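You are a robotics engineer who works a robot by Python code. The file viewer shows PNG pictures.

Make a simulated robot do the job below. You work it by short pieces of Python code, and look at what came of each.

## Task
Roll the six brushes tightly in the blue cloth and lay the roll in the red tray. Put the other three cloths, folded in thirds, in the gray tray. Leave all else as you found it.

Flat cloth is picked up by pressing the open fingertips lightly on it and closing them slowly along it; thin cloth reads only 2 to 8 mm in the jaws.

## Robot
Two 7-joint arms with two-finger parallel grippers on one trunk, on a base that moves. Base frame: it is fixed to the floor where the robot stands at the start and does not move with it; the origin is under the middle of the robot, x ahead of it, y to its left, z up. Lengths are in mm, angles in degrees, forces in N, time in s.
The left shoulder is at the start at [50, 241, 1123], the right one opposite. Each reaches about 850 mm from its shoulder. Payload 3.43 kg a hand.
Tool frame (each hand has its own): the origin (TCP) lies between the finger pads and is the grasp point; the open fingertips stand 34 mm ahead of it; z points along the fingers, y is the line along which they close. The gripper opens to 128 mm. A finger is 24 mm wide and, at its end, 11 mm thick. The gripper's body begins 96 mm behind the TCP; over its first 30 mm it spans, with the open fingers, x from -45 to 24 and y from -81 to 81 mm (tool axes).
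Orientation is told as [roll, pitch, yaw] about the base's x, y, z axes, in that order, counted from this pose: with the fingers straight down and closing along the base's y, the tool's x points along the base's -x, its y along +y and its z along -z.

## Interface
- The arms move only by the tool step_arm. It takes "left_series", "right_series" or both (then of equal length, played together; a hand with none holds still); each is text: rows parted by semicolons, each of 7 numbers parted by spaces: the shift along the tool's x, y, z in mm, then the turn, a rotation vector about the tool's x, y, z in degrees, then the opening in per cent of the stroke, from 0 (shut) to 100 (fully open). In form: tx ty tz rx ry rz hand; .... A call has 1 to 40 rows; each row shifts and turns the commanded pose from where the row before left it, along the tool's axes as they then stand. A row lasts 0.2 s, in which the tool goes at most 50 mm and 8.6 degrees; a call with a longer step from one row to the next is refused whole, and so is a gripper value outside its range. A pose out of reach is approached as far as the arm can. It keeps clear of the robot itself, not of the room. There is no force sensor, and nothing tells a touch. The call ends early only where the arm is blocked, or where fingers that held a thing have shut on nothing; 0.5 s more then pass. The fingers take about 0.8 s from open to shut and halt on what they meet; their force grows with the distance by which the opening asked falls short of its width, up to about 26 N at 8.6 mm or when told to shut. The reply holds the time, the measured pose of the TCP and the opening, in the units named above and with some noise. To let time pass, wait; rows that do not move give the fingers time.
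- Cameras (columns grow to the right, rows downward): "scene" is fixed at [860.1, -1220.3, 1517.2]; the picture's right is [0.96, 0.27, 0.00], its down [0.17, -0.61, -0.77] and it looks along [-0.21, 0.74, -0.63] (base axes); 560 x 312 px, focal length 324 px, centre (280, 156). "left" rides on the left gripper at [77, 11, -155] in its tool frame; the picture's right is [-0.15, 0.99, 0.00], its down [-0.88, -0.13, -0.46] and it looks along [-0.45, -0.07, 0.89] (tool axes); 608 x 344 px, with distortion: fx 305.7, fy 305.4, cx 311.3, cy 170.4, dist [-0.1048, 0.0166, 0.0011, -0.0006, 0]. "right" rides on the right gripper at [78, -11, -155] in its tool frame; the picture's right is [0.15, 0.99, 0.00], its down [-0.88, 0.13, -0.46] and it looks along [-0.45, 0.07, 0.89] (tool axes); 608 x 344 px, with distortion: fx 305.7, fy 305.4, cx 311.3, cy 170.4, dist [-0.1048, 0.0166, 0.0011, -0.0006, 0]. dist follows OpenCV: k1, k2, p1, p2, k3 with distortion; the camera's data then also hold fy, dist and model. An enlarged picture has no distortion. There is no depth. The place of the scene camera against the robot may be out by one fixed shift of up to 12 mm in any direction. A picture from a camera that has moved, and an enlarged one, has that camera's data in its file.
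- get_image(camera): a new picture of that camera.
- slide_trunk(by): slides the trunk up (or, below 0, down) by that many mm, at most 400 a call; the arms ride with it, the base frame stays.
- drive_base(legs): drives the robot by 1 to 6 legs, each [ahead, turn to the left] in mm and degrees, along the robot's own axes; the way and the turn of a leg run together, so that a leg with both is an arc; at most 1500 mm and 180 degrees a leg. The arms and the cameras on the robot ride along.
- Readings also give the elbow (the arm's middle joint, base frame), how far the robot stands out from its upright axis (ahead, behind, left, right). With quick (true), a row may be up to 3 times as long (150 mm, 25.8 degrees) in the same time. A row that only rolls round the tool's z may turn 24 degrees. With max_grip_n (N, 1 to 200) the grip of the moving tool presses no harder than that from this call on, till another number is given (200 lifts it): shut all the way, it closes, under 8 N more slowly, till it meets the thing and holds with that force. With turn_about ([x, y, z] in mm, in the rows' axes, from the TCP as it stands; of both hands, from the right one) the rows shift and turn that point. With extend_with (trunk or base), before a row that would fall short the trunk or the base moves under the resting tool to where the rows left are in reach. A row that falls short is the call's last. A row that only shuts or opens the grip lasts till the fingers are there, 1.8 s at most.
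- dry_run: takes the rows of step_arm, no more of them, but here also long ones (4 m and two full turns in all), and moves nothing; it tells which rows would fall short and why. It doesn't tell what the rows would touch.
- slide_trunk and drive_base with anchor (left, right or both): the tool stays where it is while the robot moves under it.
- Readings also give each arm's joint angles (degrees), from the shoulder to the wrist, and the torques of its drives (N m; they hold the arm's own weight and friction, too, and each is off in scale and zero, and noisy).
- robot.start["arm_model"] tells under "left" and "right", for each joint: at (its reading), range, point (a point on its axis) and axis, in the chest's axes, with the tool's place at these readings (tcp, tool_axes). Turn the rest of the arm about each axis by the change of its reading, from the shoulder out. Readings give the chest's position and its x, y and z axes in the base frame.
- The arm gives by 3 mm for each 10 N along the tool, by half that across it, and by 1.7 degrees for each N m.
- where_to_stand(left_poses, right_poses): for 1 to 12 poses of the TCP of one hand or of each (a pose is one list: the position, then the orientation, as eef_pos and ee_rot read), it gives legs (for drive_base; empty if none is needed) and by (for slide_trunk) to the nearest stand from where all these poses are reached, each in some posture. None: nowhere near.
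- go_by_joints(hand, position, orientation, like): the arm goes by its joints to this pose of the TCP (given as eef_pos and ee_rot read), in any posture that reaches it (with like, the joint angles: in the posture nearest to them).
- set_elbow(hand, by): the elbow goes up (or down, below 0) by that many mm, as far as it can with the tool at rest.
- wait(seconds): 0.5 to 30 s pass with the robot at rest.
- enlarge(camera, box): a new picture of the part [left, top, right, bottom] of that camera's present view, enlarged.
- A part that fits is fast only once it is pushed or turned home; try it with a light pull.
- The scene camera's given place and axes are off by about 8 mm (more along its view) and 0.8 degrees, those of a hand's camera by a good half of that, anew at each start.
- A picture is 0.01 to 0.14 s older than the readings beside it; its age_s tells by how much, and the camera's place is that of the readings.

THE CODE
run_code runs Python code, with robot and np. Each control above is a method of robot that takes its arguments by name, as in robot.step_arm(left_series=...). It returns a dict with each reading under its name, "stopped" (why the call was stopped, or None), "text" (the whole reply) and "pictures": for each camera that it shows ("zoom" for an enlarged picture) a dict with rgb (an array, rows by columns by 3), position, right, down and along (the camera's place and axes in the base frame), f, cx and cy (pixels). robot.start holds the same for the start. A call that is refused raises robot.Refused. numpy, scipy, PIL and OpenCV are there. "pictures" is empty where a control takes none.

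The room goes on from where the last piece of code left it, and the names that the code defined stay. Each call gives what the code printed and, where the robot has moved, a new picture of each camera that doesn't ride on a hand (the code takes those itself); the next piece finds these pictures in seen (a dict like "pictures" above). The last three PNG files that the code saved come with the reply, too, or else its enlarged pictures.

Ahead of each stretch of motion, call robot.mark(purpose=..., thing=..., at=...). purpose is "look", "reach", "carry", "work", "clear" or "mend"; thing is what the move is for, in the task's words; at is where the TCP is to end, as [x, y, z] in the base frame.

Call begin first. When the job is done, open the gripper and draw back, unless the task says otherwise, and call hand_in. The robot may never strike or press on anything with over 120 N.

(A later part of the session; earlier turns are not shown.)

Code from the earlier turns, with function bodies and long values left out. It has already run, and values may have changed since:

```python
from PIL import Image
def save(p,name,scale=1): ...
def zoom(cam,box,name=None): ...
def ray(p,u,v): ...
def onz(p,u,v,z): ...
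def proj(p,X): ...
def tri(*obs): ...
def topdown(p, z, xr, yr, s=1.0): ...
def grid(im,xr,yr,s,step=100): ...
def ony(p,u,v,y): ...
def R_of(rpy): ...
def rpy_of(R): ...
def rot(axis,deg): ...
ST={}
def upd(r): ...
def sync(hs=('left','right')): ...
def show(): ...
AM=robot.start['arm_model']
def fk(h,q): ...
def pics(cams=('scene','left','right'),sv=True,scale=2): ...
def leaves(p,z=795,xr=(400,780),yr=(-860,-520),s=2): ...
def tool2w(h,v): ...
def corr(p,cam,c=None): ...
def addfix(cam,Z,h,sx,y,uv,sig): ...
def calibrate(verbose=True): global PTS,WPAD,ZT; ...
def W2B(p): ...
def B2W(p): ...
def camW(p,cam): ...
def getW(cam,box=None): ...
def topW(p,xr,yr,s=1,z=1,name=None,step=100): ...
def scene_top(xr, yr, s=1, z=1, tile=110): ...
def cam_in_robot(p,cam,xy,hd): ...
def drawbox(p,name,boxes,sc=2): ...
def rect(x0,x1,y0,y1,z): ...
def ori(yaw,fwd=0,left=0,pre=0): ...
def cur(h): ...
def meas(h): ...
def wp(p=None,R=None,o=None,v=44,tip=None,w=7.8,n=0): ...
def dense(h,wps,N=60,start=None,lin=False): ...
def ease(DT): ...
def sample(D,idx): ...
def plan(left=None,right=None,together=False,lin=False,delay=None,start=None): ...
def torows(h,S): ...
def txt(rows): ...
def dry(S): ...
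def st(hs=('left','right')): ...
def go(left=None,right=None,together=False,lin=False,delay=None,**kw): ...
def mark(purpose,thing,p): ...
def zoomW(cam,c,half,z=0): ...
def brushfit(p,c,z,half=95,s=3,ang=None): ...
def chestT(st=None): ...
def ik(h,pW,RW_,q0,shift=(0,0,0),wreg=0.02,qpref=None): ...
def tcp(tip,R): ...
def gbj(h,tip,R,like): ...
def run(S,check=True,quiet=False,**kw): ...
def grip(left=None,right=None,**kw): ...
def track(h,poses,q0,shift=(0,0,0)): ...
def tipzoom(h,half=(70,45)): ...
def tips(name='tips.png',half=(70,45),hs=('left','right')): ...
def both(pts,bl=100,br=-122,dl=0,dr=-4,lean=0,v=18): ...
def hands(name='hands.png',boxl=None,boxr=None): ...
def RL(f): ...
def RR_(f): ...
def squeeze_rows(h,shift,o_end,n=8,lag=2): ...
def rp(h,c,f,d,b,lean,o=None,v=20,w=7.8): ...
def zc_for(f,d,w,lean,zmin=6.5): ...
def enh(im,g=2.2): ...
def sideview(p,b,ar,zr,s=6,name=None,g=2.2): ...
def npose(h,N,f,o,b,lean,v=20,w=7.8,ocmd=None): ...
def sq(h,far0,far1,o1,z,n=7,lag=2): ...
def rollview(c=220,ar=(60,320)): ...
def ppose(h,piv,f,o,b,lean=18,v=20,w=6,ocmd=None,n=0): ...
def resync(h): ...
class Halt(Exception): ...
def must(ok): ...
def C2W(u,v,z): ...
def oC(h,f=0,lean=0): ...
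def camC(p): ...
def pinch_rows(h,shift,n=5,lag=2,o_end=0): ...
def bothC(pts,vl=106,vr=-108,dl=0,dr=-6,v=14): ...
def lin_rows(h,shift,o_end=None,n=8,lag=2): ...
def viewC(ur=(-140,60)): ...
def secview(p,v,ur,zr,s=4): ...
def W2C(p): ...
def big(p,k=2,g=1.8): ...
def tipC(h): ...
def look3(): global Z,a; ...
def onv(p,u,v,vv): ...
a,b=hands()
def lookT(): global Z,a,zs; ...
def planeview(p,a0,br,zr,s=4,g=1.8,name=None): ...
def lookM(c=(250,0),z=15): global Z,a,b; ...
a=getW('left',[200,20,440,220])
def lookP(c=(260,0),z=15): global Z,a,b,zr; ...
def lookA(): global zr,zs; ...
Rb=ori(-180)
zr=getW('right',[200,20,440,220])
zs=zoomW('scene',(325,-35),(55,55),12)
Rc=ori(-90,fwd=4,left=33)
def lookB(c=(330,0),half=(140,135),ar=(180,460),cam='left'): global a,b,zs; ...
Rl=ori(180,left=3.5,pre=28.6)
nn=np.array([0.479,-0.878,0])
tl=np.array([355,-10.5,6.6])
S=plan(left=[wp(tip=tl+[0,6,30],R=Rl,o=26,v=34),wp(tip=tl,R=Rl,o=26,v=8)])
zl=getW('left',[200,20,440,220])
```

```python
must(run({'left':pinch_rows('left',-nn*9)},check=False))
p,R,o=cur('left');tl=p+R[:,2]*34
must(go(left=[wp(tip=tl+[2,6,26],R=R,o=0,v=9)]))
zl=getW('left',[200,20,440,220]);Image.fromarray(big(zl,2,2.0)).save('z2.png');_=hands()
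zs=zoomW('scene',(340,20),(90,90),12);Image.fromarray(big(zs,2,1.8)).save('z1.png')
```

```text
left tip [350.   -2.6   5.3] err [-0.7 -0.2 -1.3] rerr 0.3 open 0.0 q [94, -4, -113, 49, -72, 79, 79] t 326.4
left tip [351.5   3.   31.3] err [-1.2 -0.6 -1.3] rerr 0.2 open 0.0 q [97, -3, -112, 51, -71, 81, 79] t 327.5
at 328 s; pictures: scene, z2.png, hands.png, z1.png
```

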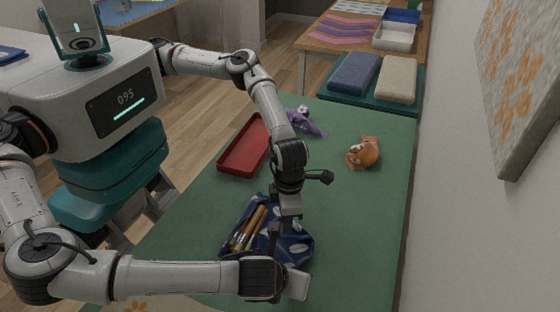

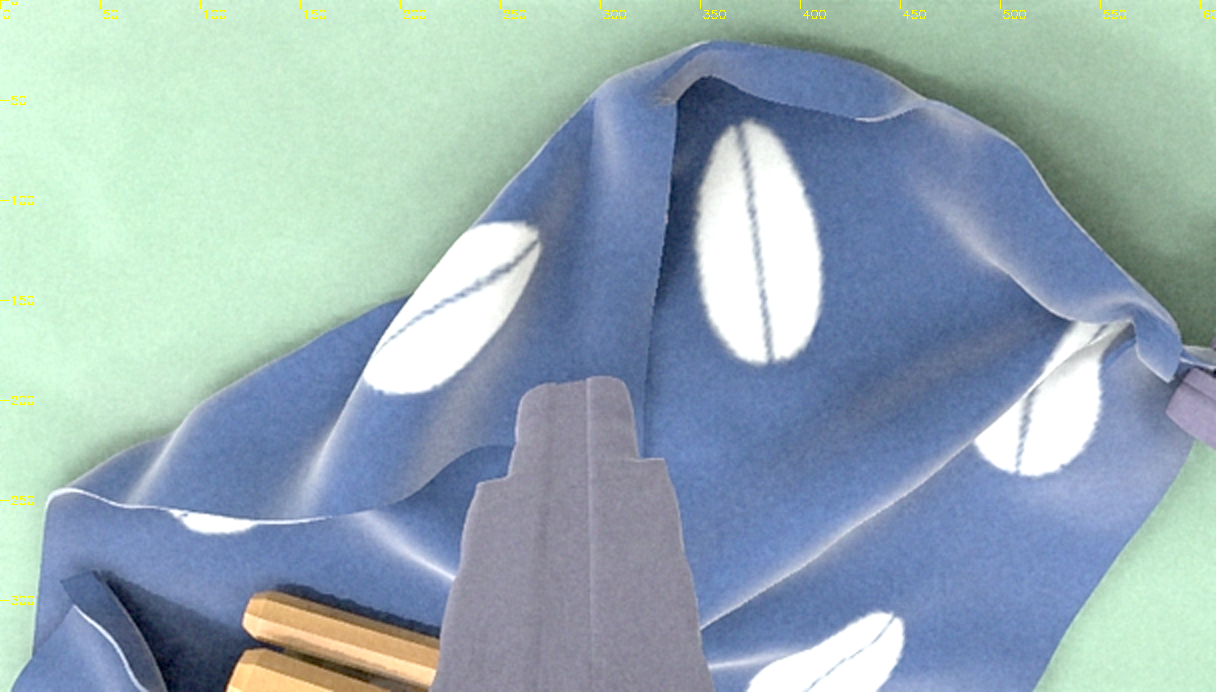

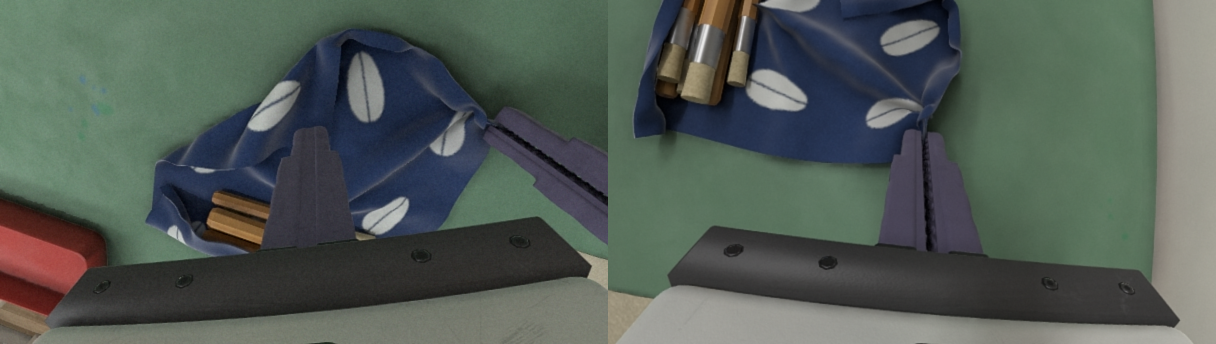

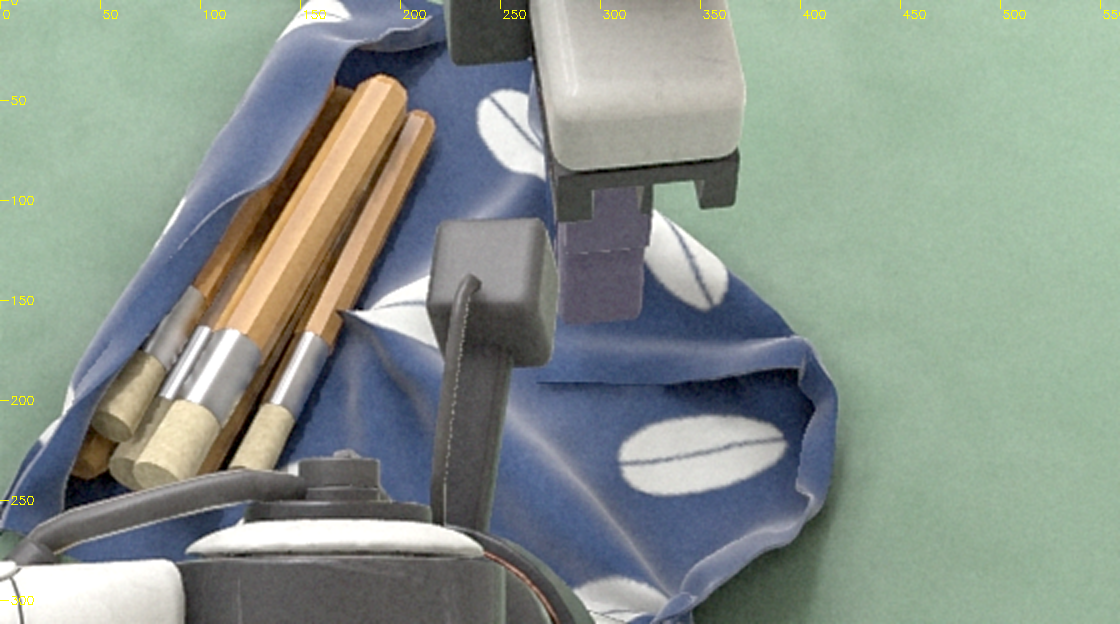

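```python
h1,h2=onz(zl,322,228,5),onz(zl,330,130,7);print(h1,h2,onz(zs,268,191,5),onz(zl,250,224,5))
d=(h2-h1)[:2];d/=np.linalg.norm(d);print(np.degrees(np.arctan2(d[1],d[0])))
```

```text
[340.43039798 -14.08507778   5.        ] [ 3.83797969e+02 -2.92329924e-01  7.00000000e+00] [340.55441874 -16.47659464   5.        ] [329.94330918  17.71255955   5.        ]
17.642895942579564
at 328 s; pictures: none, as the robot has not moved
```

```python
Rl=ori(180,left=2.5,pre=18); nn=np.array([0.309,-0.951,0])
tl=np.array([351.8,-1.8,4.2])
must(go(left=[wp(tip=tl+[0,0,14],R=Rl,o=26,v=10,n=3),wp(tip=tl,R=Rl,o=26,v=7)]))
must(run({'left':pinch_rows('left',-nn*7)},check=False))
zl=getW('left',[200,20,440,220]);Image.fromarray(big(zl,2,2.0)).save('z2.png')
```

```text
left tip [350.8  -2.1   4.4] err [-1.1 -0.3  0.2] rerr 0.1 open 25.8 q [94, -2, -112, 52, -73, 78, 70] t 329.0
left tip [349.1   4.    4. ] err [-0.6 -0.8 -0.2] rerr 0.2 open 2.2 q [95, -1, -112, 54, -73, 77, 70] t 331.2
at 331 s; pictures: scene, z2.png
```

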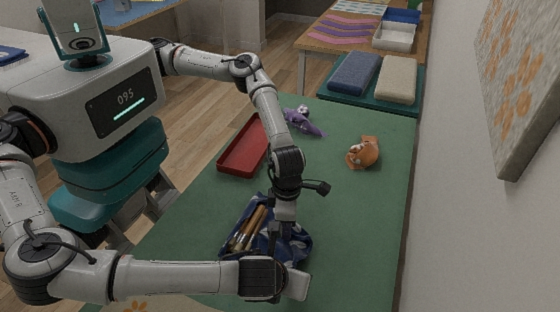

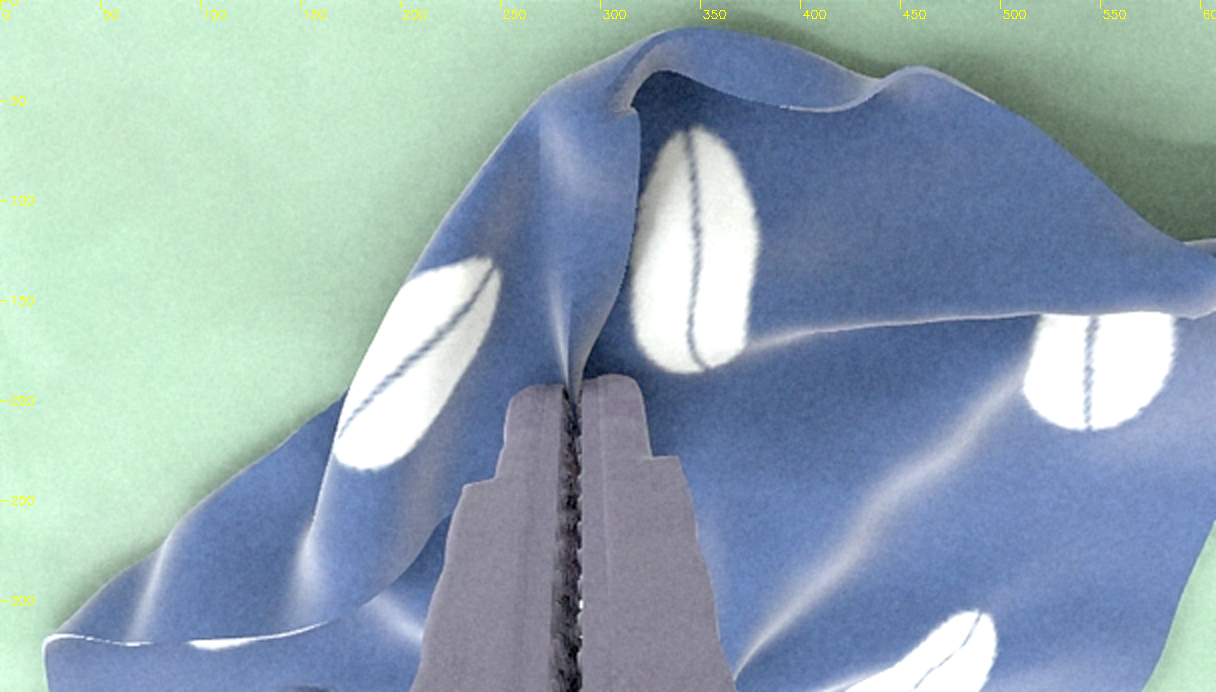

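```python
p,R,o=cur('left');tl=p+R[:,2]*34
mark('mend','corner of the blue cloth',tcp([412,98,24],ori(90)))
must(go(left=[wp(tip=tl+[6,10,32],R=ori(180,pre=8),o=0,v=10)]))
zl=getW('left',[170,0,470,230]);Image.fromarray(big(zl,2,2.0)).save('z2.png');_=hands()
zs=zoomW('scene',(340,20),(90,90),12);Image.fromarray(big(zs,2,1.8)).save('z1.png')
```

```text
left tip [354.1  14.4  34.5] err [-1.3 -0.5 -1.7] rerr 0.4 open 2.2 q [97, 3, -110, 58, -73, 78, 59] t 332.9
at 333 s; pictures: scene, z2.png, hands.png, z1.png
```

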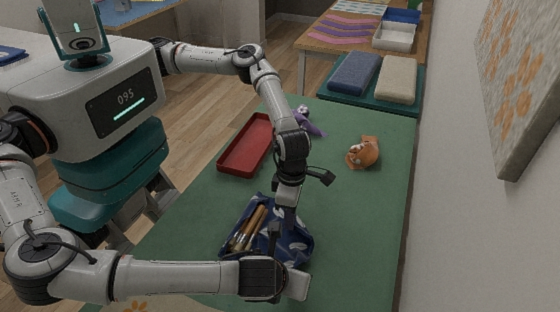

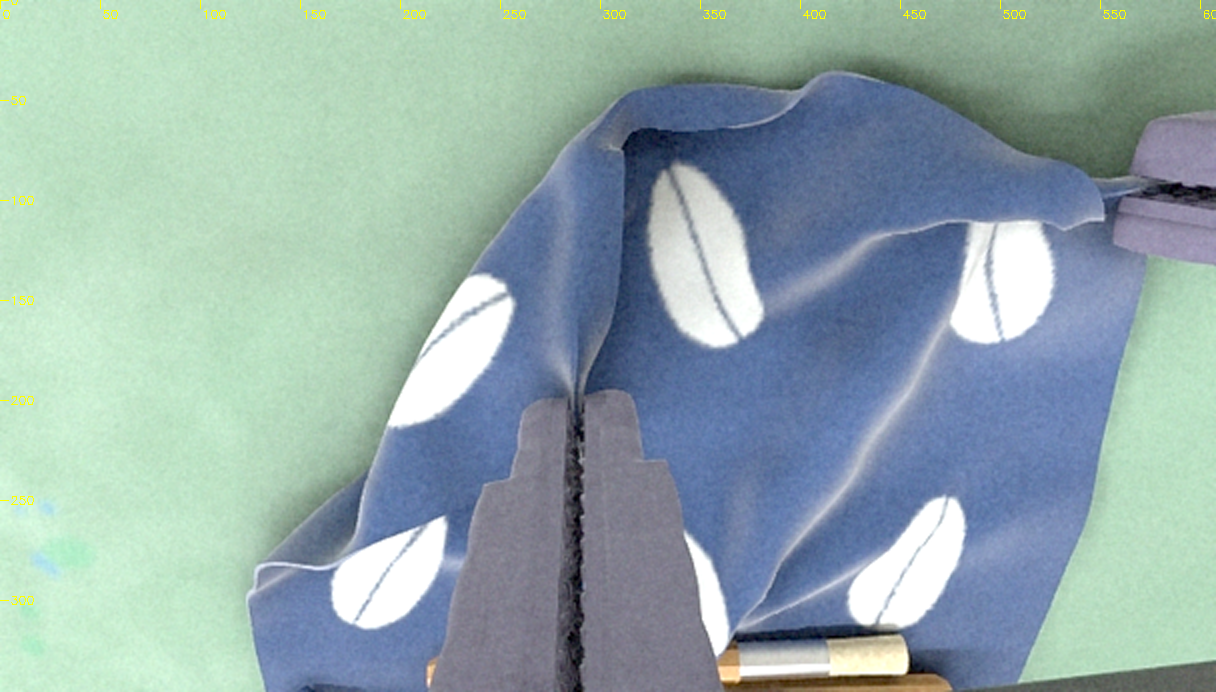

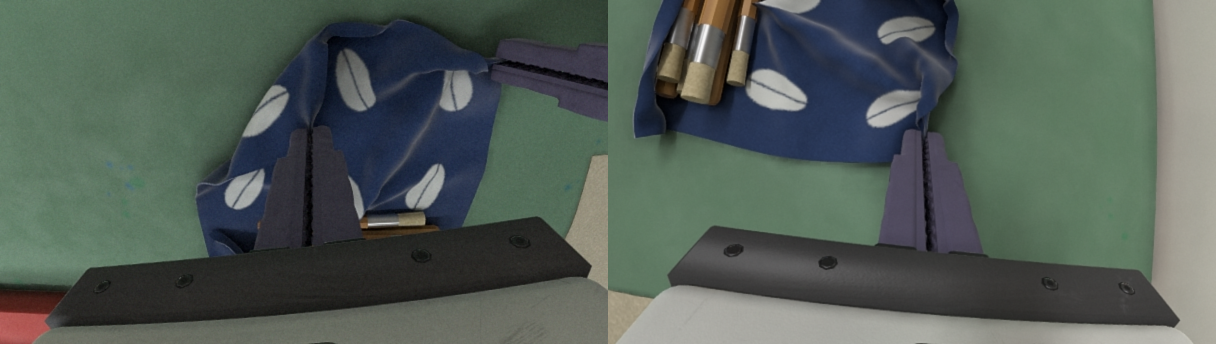

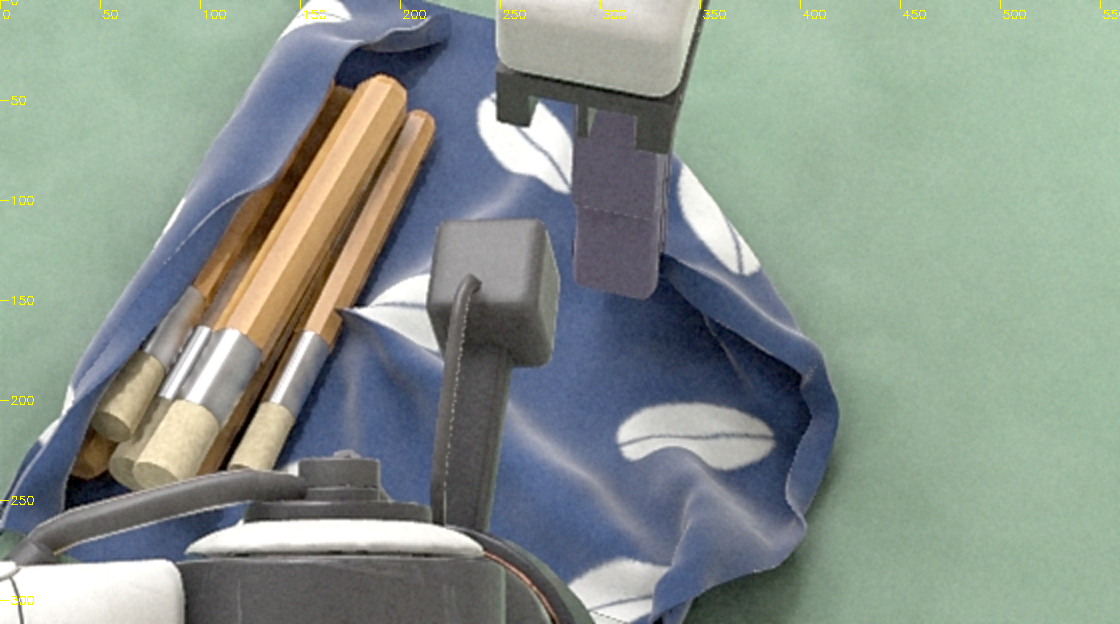

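```python
def oB(h,f=0,lean=8,pre=0): return ori(90,fwd=f,left=-lean,pre=pre) if h=='left' else ori(-90,fwd=f,left=lean,pre=pre)
S=plan(left=[wp(tip=[378,52,50],R=ori(140,left=-3),o=0,v=14),wp(tip=[402,84,38],R=oB('left',2,6,10),o=0,v=12),wp(tip=[414,95,24],R=oB('left',4,8),o=0,v=10)],
       right=[wp(tip=[410,-112,24],R=ori(-90,fwd=4,left=30),o=0,n=4),wp(tip=[412,-112,24],R=oB('right',4,18),o=0),wp(tip=[414,-112,24],R=oB('right',4,8),o=0)],together=True)
print(len(S['left']));must(run(S))
def lookB(c=(320,0),half=(140,140),ar=(180,460)):
    global zs,a,b
    a,b=hands()
    zs=zoomW('scene',c,half,12);Image.fromarray(big(zs,2,1.8)).save('z1.png')
    A=topW(a,ar,(-140,140),3,6,step=20);Bq=topW(b,ar,(-140,140),3,6,step=20);Image.fromarray(enh(np.hstack([A,Bq]),1.6)).save('top.png')
lookB()
```

```text
15
left tip [412.4  95.   21.8] err [-1.5 -0.2 -2.2] rerr 0.3 open 2.2 q [91, 17, -101, 56, -79, 74, -52] t 336.8
right tip [ 415.6 -111.8   24.4] err [1.6 0.2 0.4] rerr 0.1 open 2.6 q [96, 15, -112, 55, -69, 69, -55] t 336.8
at 337 s; pictures: scene, hands.png, z1.png, top.png
```

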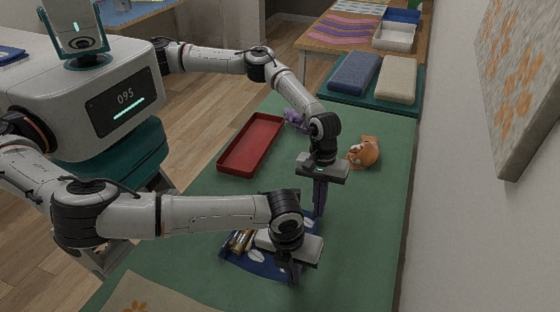

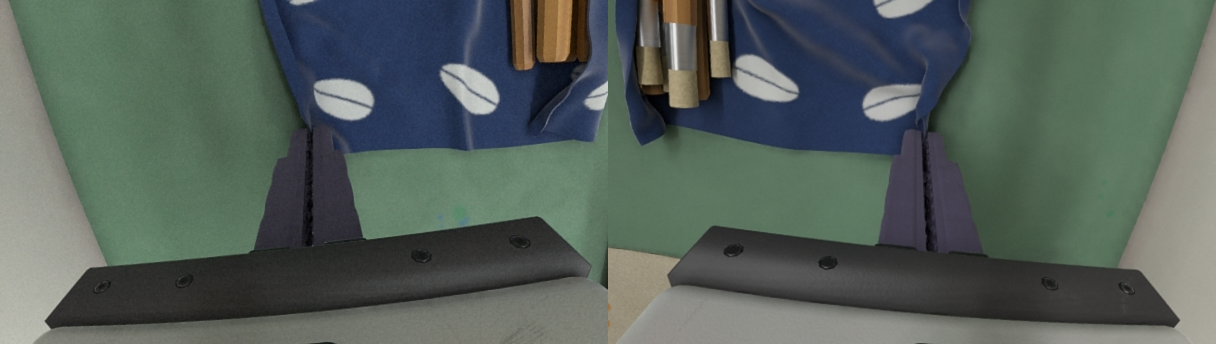

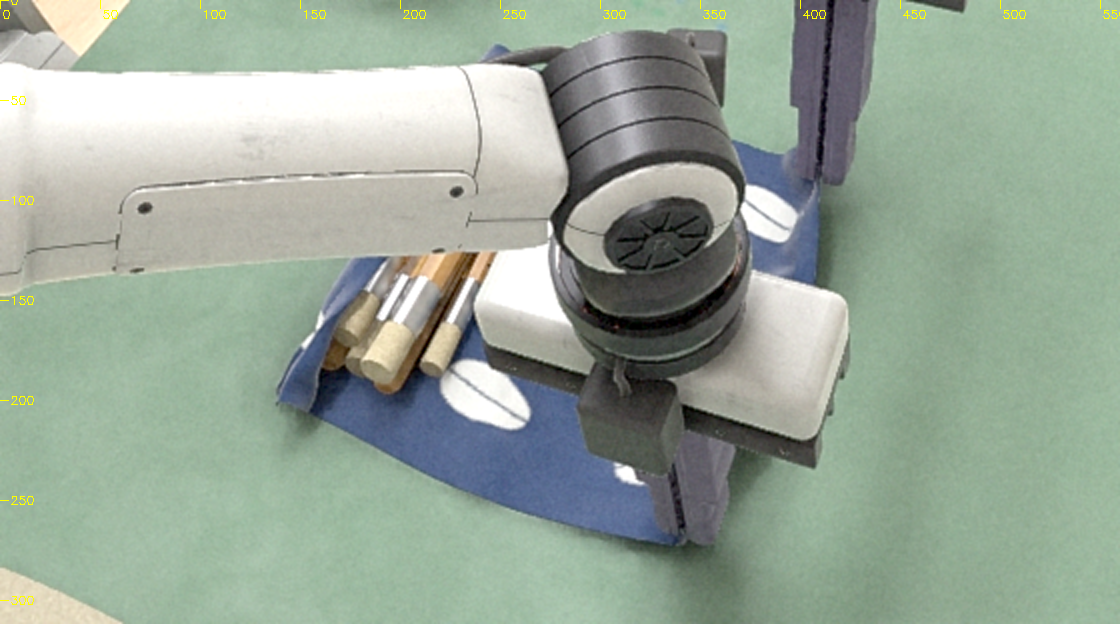

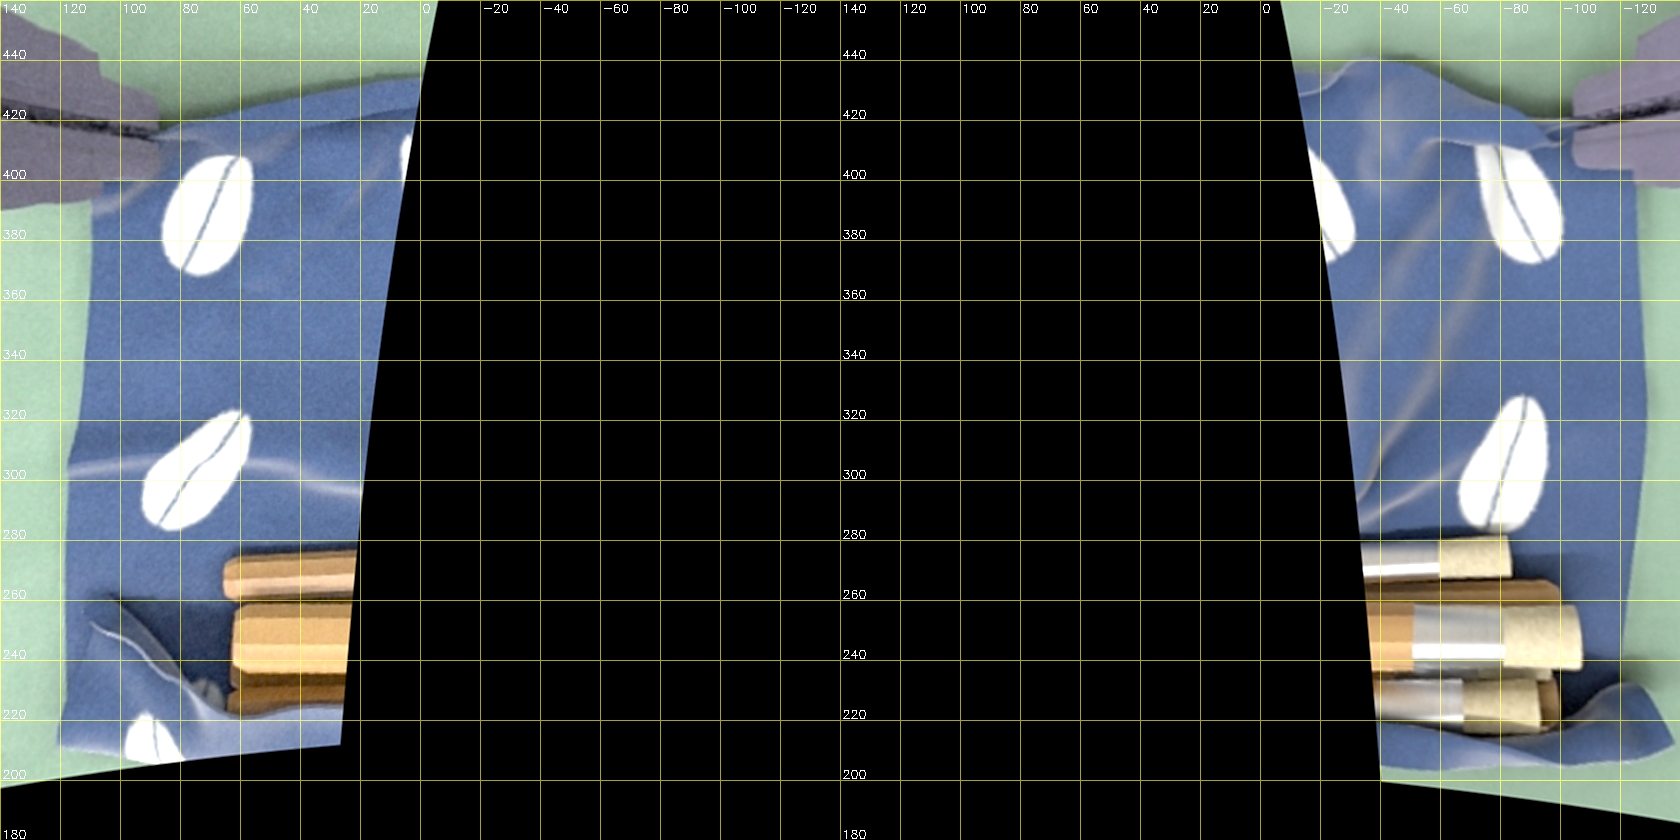

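```python
path=[(388,82,2,22),(325,126,0,24),(260,130,4,24),(202,106,12,22),(172,62,18,18),(164,24,20,12)]
mark('work','blue cloth over the brushes',tcp([164,-8,24],oB('right',20)))
S=plan(left=[wp(tip=[a_,98,z_+1.5],R=oB('left',f_),o=0,v=v_) for a_,z_,f_,v_ in path],right=[wp(tip=[a_-2,-113,z_],R=oB('right',f_),o=0,v=v_) for a_,z_,f_,v_ in path],together=True)
print(len(S['left']));must(run(S))
lookB((230,0),(100,140),(140,320))
```

```text
20
left tip [162.   97.3  24. ] err [-1.9 -0.8 -1.4] rerr 0.2 open 2.2 q [100, 40, -113, 139, -120, 69, 14] t 341.4
right tip [ 163.1 -112.3   23.7] err [ 1.2  0.8 -0.2] rerr 0.3 open 2.6 q [112, 35, -125, 139, -119, 60, 19] t 341.4
at 341 s; pictures: scene, hands.png, z1.png, top.png
```

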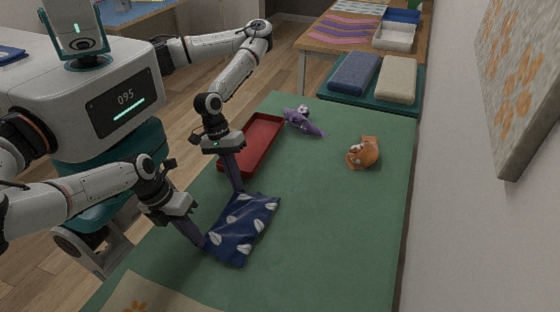

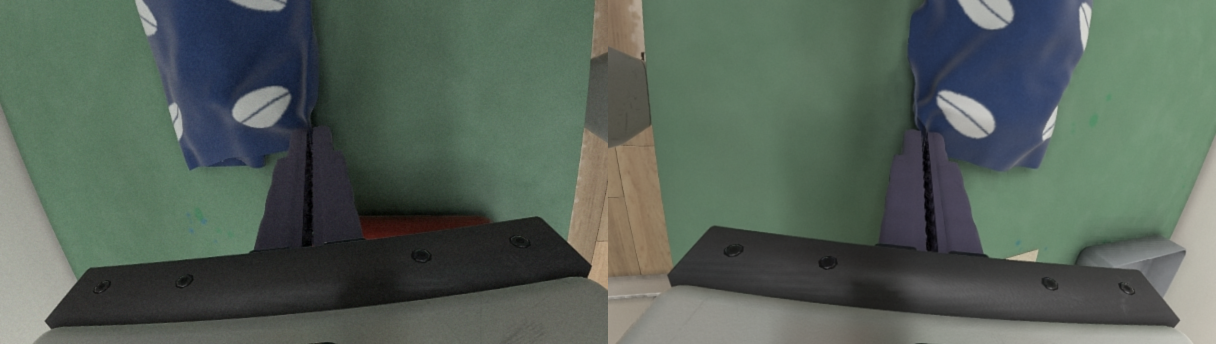

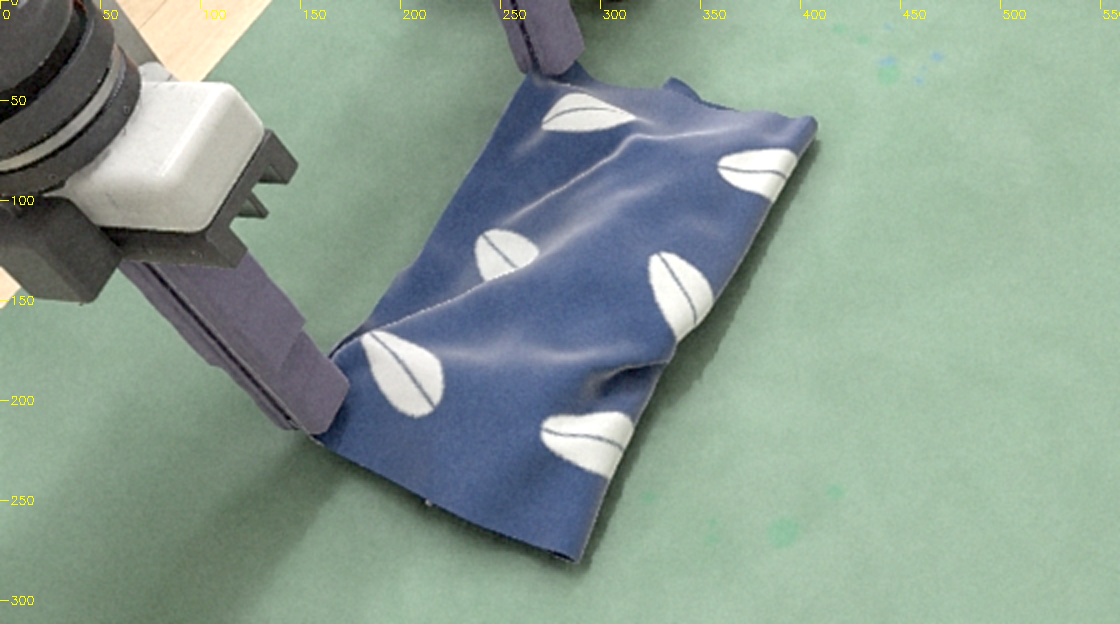

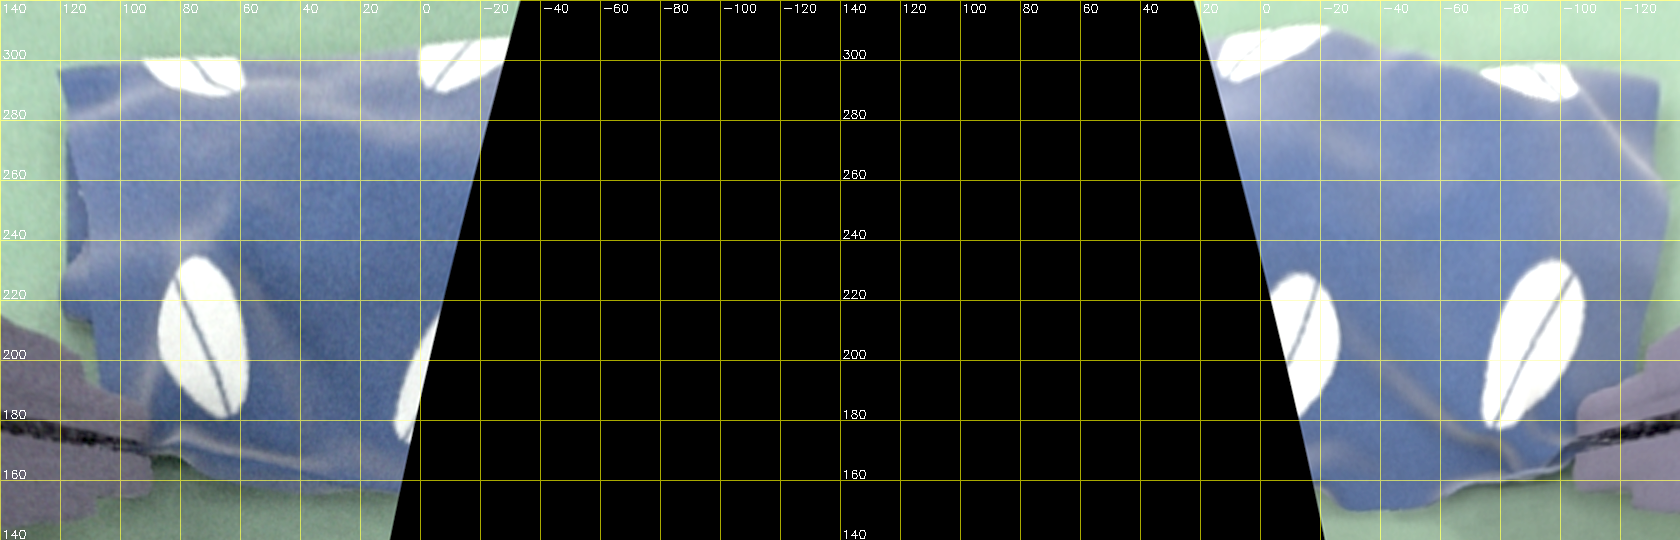

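```python
Image.fromarray(enh(topW(zs,(140,320),(-140,140),5,9,step=10),1.3)).save('top.png')
```

```text
at 341 s; pictures: top.png
```

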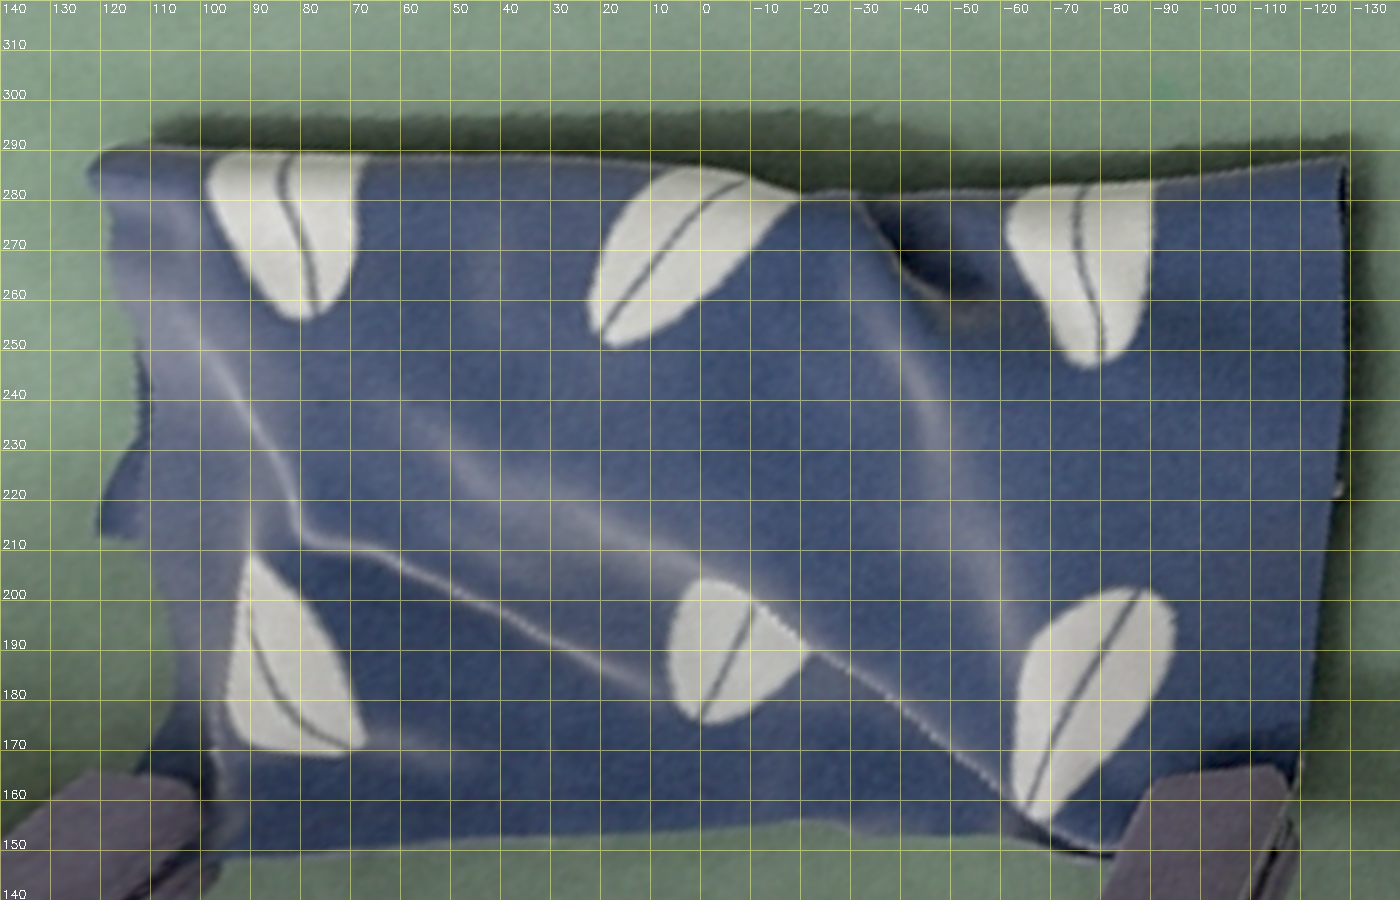

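```python
S=plan(left=[wp(tip=[145,98,12],R=oB('left',9),o=0,v=5,w=3)],right=[wp(tip=[156,-113,10.5],R=oB('right',9),o=0,v=5,w=3)],together=True)
print(len(S['left']));must(run(S))
lookB((230,0),(100,140),(130,320));Image.fromarray(enh(topW(zs,(130,320),(-140,140),5,9,step=10),1.3)).save('top.png')
```

```text
5
left tip [143.3  97.6  10.7] err [-1.7 -0.5 -1.3] rerr 0.1 open 2.2 q [99, 41, -112, 134, -106, 66, 5] t 342.8
right tip [ 157.7 -112.6   11. ] err [1.8 0.3 0.5] rerr 0.3 open 2.6 q [112, 36, -125, 130, -101, 54, 4] t 342.8
at 343 s; pictures: scene, hands.png, z1.png, top.png
```

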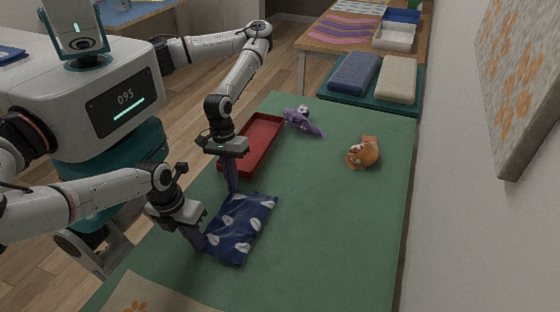

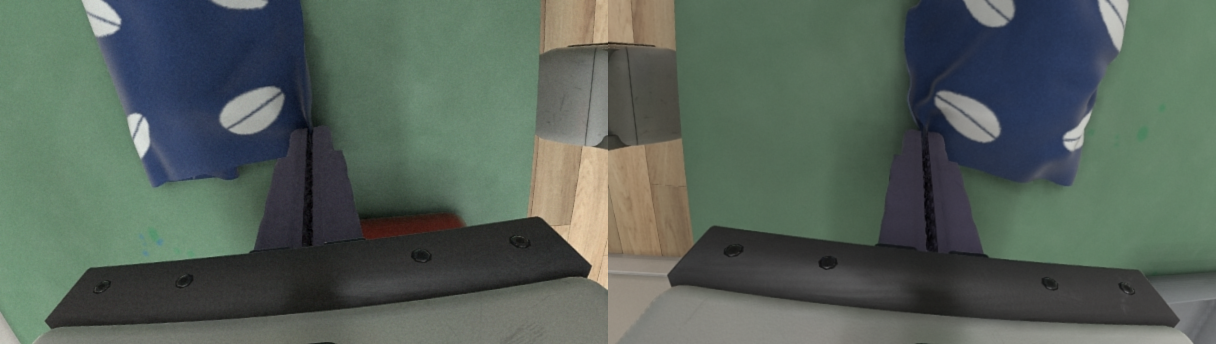

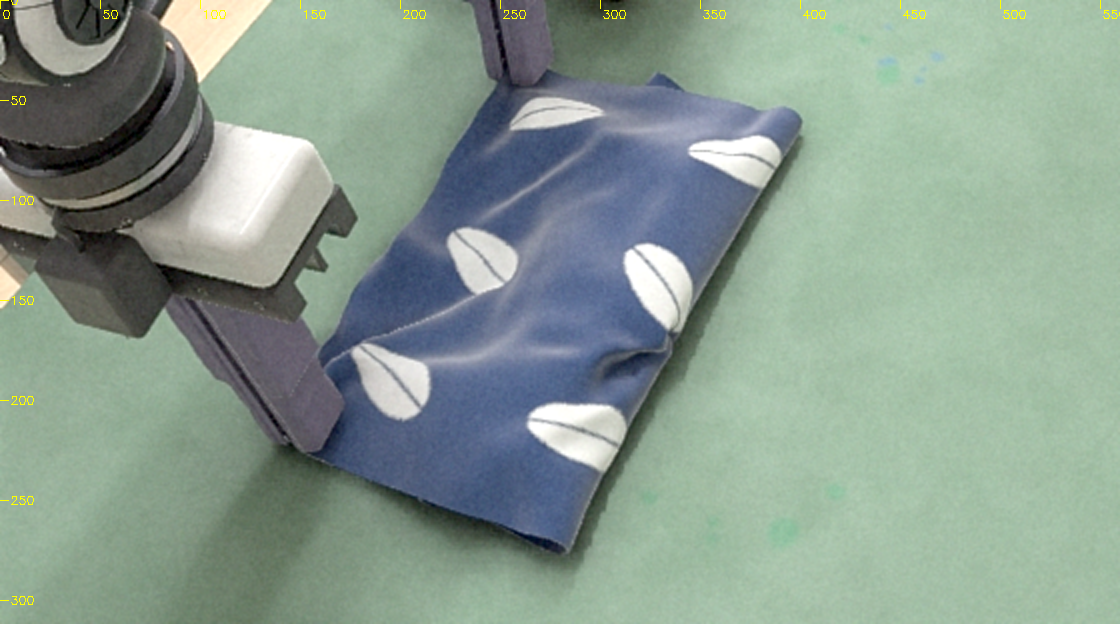

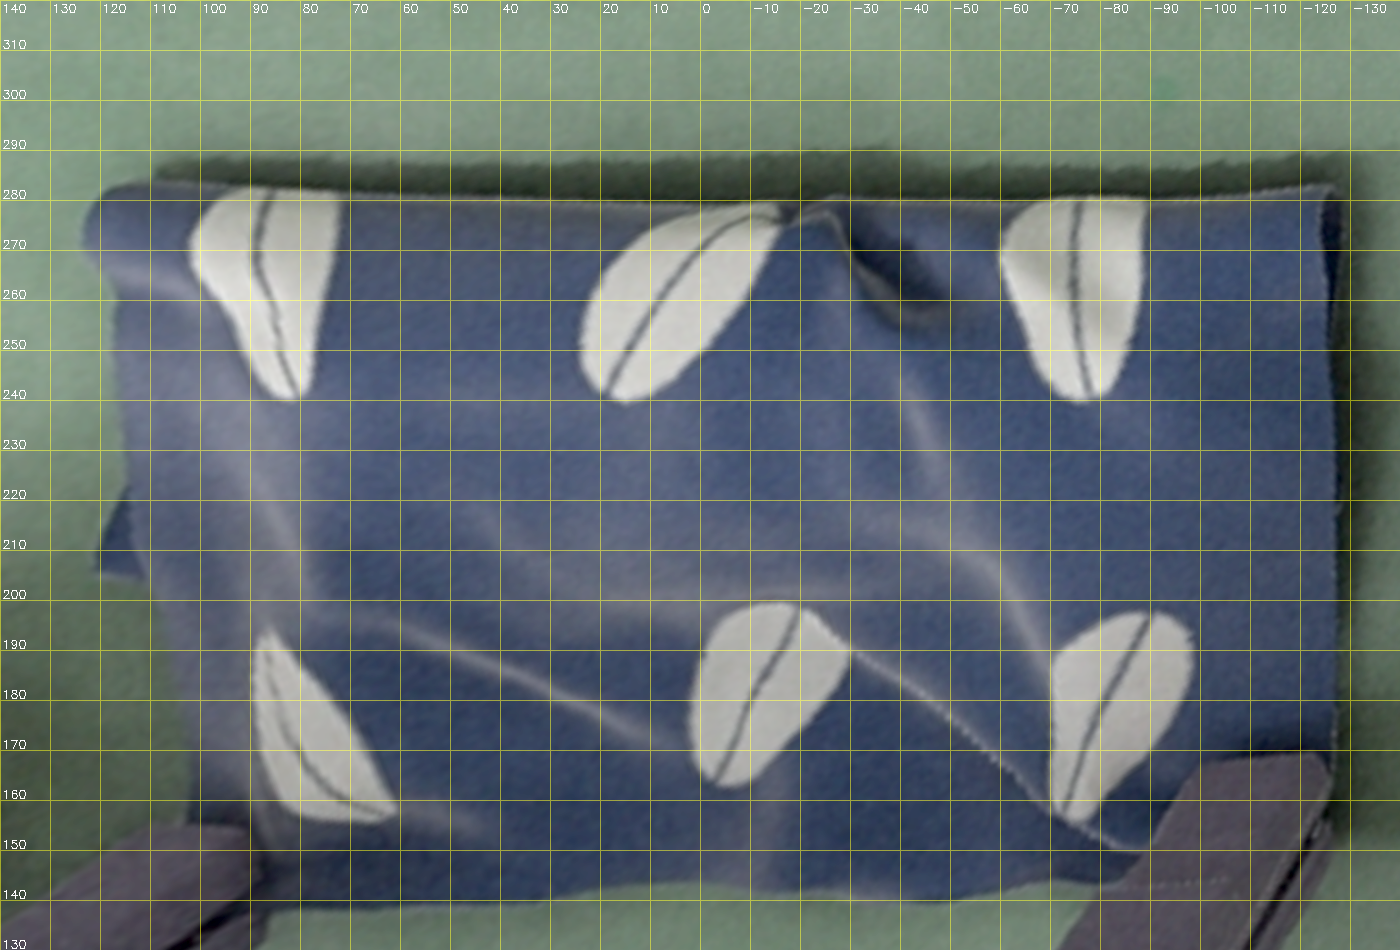

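```python
print(AM['left']['range'],AM['right']['range'])
qR=ST['right_joint angles'];qL=ST['left_joint angles']
for A0,Z0 in[(250,190),(290,170)]:
    print(A0,Z0)
    PR=[([250,-2,8],ori(-90)),([250,-2,70],ori(-90)),([A0,-2,120],ori(-135)),([A0,-2,150],ori(-180,left=10))]+[([A0+15,0,Z0],ori(-180,left=l)) for l in(30,50,70,80,90)]+[([A0+15,-120,Z0],ori(-180,left=90))]
    for x in track('right',PR,qR): print('  R',x)
    for yaw in(0,180):
        PL=[([150,120,80],ori(90)),([200,150,150],ori((90+yaw)/2,left=-30)),([A0-15,150,Z0],ori(yaw,left=-60)),([A0-15,120,Z0],ori(yaw,left=-90)),([A0-15,-20,Z0],ori(yaw,left=-90)),([A0-15,50,Z0],ori(yaw,left=-45)),([A0-15,150,Z0-50],ori(yaw,left=0)),([150,300,90],ori(90))]
        for x in track('left',PL,qL): print('  L',yaw,x)
```

```text
[[-66.0, 170.0], [-23.0, 147.0], [-147.0, 147.0], [2.0, 144.0], [-164.0, 164.0], [-115.0, 115.0], [-172.0, 172.0]] [[-66.0, 170.0], [-23.0, 147.0], [-147.0, 147.0], [2.0, 144.0], [-164.0, 164.0], [-115.0, 115.0], [-172.0, 172.0]]
250 190
  R ([97, 8, -108, 86, -81, 73, -15], 0.0, [155.0, -275.0, 360.0])
  R ([100, 10, -101, 86, -79, 82, -16], 0.0, [151.0, -283.0, 380.0])
  R ([105, 10, -99, 85, -74, 86, 28], 0.0, [145.0, -283.0, 408.0])
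  R ([107, 18, -96, 90, -71, 80, 71], 0.0, [135.0, -327.0, 413.0])
  R ([99, 31, -85, 94, -68, 72, 63], 0.0, [118.0, -392.0, 374.0])
  R ([85, 42, -77, 100, -63, 59, 51], 0.0, [88.0, -443.0, 310.0])
  R ([65, 47, -65, 100, -51, 50, 31], 0.0, [53.0, -463.0, 242.0])
  R ([55, 46, -59, 98, -43, 49, 19], 0.0, [38.0, -460.0, 206.0])
  R ([45, 43, -52, 95, -35, 51, 7], 0.0, [24.0, -448.0, 170.0])
  R ([43, 56, -49, 89, -24, 66, -1], 0.0, [-16.0, -496.0, 201.0])
  L 0 ([104, 39, -100, 124, -82, 83, -7], 0.0, [95.0, 414.0, 385.0])
  L 0 ([93, 64, -82, 115, -66, 75, -85], 0.0, [0.0, 505.0, 338.0])
  L 0 ([72, 70, -68, 102, -41, 67, -158], 0.0, [-32.0, 519.0, 297.0])
  L 0 ([25, 53, -25, 96, -35, 70, -172], 0.0, [-52.0, 476.0, 161.0])
  L 0 ([36, 42, -43, 103, -45, 50, -165], 0.0, [0.0, 432.0, 143.0])
  L 0 ([74, 50, -60, 108, -69, 72, -125], 0.0, [56.0, 460.0, 281.0])
  L 0 ([94, 39, -81, 105, -84, 101, -113], 0.0, [101.0, 413.0, 351.0])
  L 0 ([92, 74, -85, 127, -86, 95, -37], 0.0, [-46.0, 526.0, 333.0])
  L 180 ([104, 39, -100, 124, -82, 83, -7], 0.0, [95.0, 414.0, 385.0])
  L 180 ([99, 65, -91, 115, -64, 72, 4], 0.0, [-2.0, 505.0, 353.0])
  L 180 ([87, 71, -87, 102, -35, 64, 17], 0.0, [-33.0, 521.0, 324.0])
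  L 180 ([60, 67, -77, 96, -6, 62, -15], 0.0, [-30.0, 512.0, 264.0])
  L 180 ([59, 52, -75, 103, -14, 41, -9], 0.0, [29.0, 466.0, 226.0])
  L 180 ([96, 54, -88, 108, -56, 60, 48], 0.0, [46.0, 473.0, 351.0])
  L 180 ([109, 39, -99, 105, -75, 89, 65], 0.0, [89.0, 413.0, 408.0])
  L 180 ([102, 74, -97, 127, -84, 92, -37], 0.0, [-48.0, 526.0, 349.0])
290 170
  R ([97, 8, -108, 86, -81, 73, -15], 0.0, [155.0, -275.0, 360.0])
  R ([100, 10, -101, 86, -79, 82, -16], 0.0, [151.0, -283.0, 380.0])
  R ([104, 7, -98, 74, -75, 87, 21], 0.0, [149.0, -267.0, 399.0])
  R ([105, 15, -95, 80, -71, 82, 64], 0.0, [142.0, -310.0, 405.0])
  R ([96, 28, -85, 85, -69, 73, 56], 0.0, [129.0, -375.0, 361.0])
  R ([82, 38, -76, 90, -63, 61, 44], 0.0, [101.0, -423.0, 298.0])
  R ([64, 41, -64, 89, -50, 55, 25], 0.0, [71.0, -439.0, 230.0])
  R ([55, 40, -58, 86, -43, 54, 14], 0.0, [57.0, -435.0, 196.0])
  R ([48, 37, -53, 82, -36, 57, 4], 0.0, [45.0, -421.0, 164.0])
  R ([47, 48, -50, 76, -27, 72, -2], 0.0, [15.0, -468.0, 188.0])
  L 0 ([104, 39, -100, 124, -82, 83, -7], 0.0, [95.0, 414.0, 385.0])
  L 0 ([93, 64, -82, 115, -66, 75, -85], 0.0, [0.0, 505.0, 338.0])
  L 0 ([68, 63, -65, 92, -44, 70, -161], 0.0, [-1.0, 501.0, 278.0])
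  L 0 ([31, 44, -25, 84, -42, 77, -172], 0.0, [-19.0, 444.0, 142.0])
  L 0 ([37, 35, -40, 91, -48, 57, -168], 0.0, [18.0, 401.0, 130.0])
  L 0 ([72, 45, -59, 99, -71, 74, -131], 0.0, [71.0, 441.0, 267.0])
  L 0 ([92, 36, -81, 96, -88, 100, -119], 0.0, [112.0, 398.0, 339.0])
  L 0 ([91, 74, -84, 127, -86, 95, -37], 0.0, [-46.0, 526.0, 332.0])
  L 180 ([104, 39, -100, 124, -82, 83, -7], 0.0, [95.0, 414.0, 385.0])
  L 180 ([99, 65, -91, 115, -64, 72, 4], 0.0, [-2.0, 505.0, 353.0])
  L 180 ([83, 64, -86, 92, -35, 66, 13], 0.0, [-0.0, 505.0, 313.0])
  L 180 ([57, 59, -72, 84, -10, 67, -13], 0.0, [-0.0, 490.0, 238.0])
  L 180 ([56, 45, -71, 91, -18, 47, -7], 0.0, [45.0, 441.0, 206.0])
  L 180 ([91, 49, -86, 99, -57, 62, 43], 0.0, [66.0, 456.0, 335.0])
  L 180 ([105, 36, -99, 96, -78, 89, 59], 0.0, [105.0, 398.0, 393.0])
  L 180 ([101, 74, -96, 127, -85, 92, -37], 0.0, [-48.0, 526.0, 347.0])
at 343 s; pictures: none, as the robot has not moved
```

```python
pl,Rl,_=cur('left');tl=pl+Rl[:,2]*34;pr,Rr,_=cur('right');tr=pr+Rr[:,2]*34
Ra=ori(-90)
mark('reach','roll of brushes in the blue cloth',tcp([240,-2,7],Ra))
S=plan(left=[wp(tip=tl+[-1,0,-1.5],R=Rl,o=15,n=3),wp(tip=tl+[-3,3,36],R=Rl,o=20,v=18),wp(tip=[200,200,150],R=ori(150,left=-35),o=80,v=36)],
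       right=[wp(tip=tr+[-1,0,-1.5],R=Rr,o=15,n=3),wp(tip=tr+[-3,-2,36],R=Rr,o=20,v=18),wp(tip=[205,-50,72],R=Ra,o=70,v=26),wp(tip=[239,-2,58],R=Ra,o=90,v=22)])
print(len(S['left']));must(run(S))
def lookR(c=(230,-5),half=(100,140),ar=(130,320),zz=9):
    global zs,zr
    zr=getW('right',[170,0,470,250]);Image.fromarray(big(zr,2,1.8)).save('z2.png')
    zs=zoomW('scene',c,half,12);Image.fromarray(big(zs,2,1.8)).save('z1.png')
    A=topW(zr,ar,(-130,90),3.5,zz,step=10);Bq=topW(zs,ar,(-140,140),3.5,zz,step=10);Image.fromarray(enh(np.hstack([A,Bq]),1.5)).save('top.png')
lookR()
```

```text
15
left tip [199.1 199.3 149.1] err [-0.9 -0.6 -1. ] rerr 0.3 open 80.2 q [104, 74, -99, 112, -56, 72, 5] t 351.5
right tip [239.7  -1.3  58.5] err [0.8 0.9 0.5] rerr 0.4 open 90.4 q [108, 7, -113, 88, -70, 71, -16] t 351.5
at 352 s; pictures: scene, z2.png, z1.png, top.png
```

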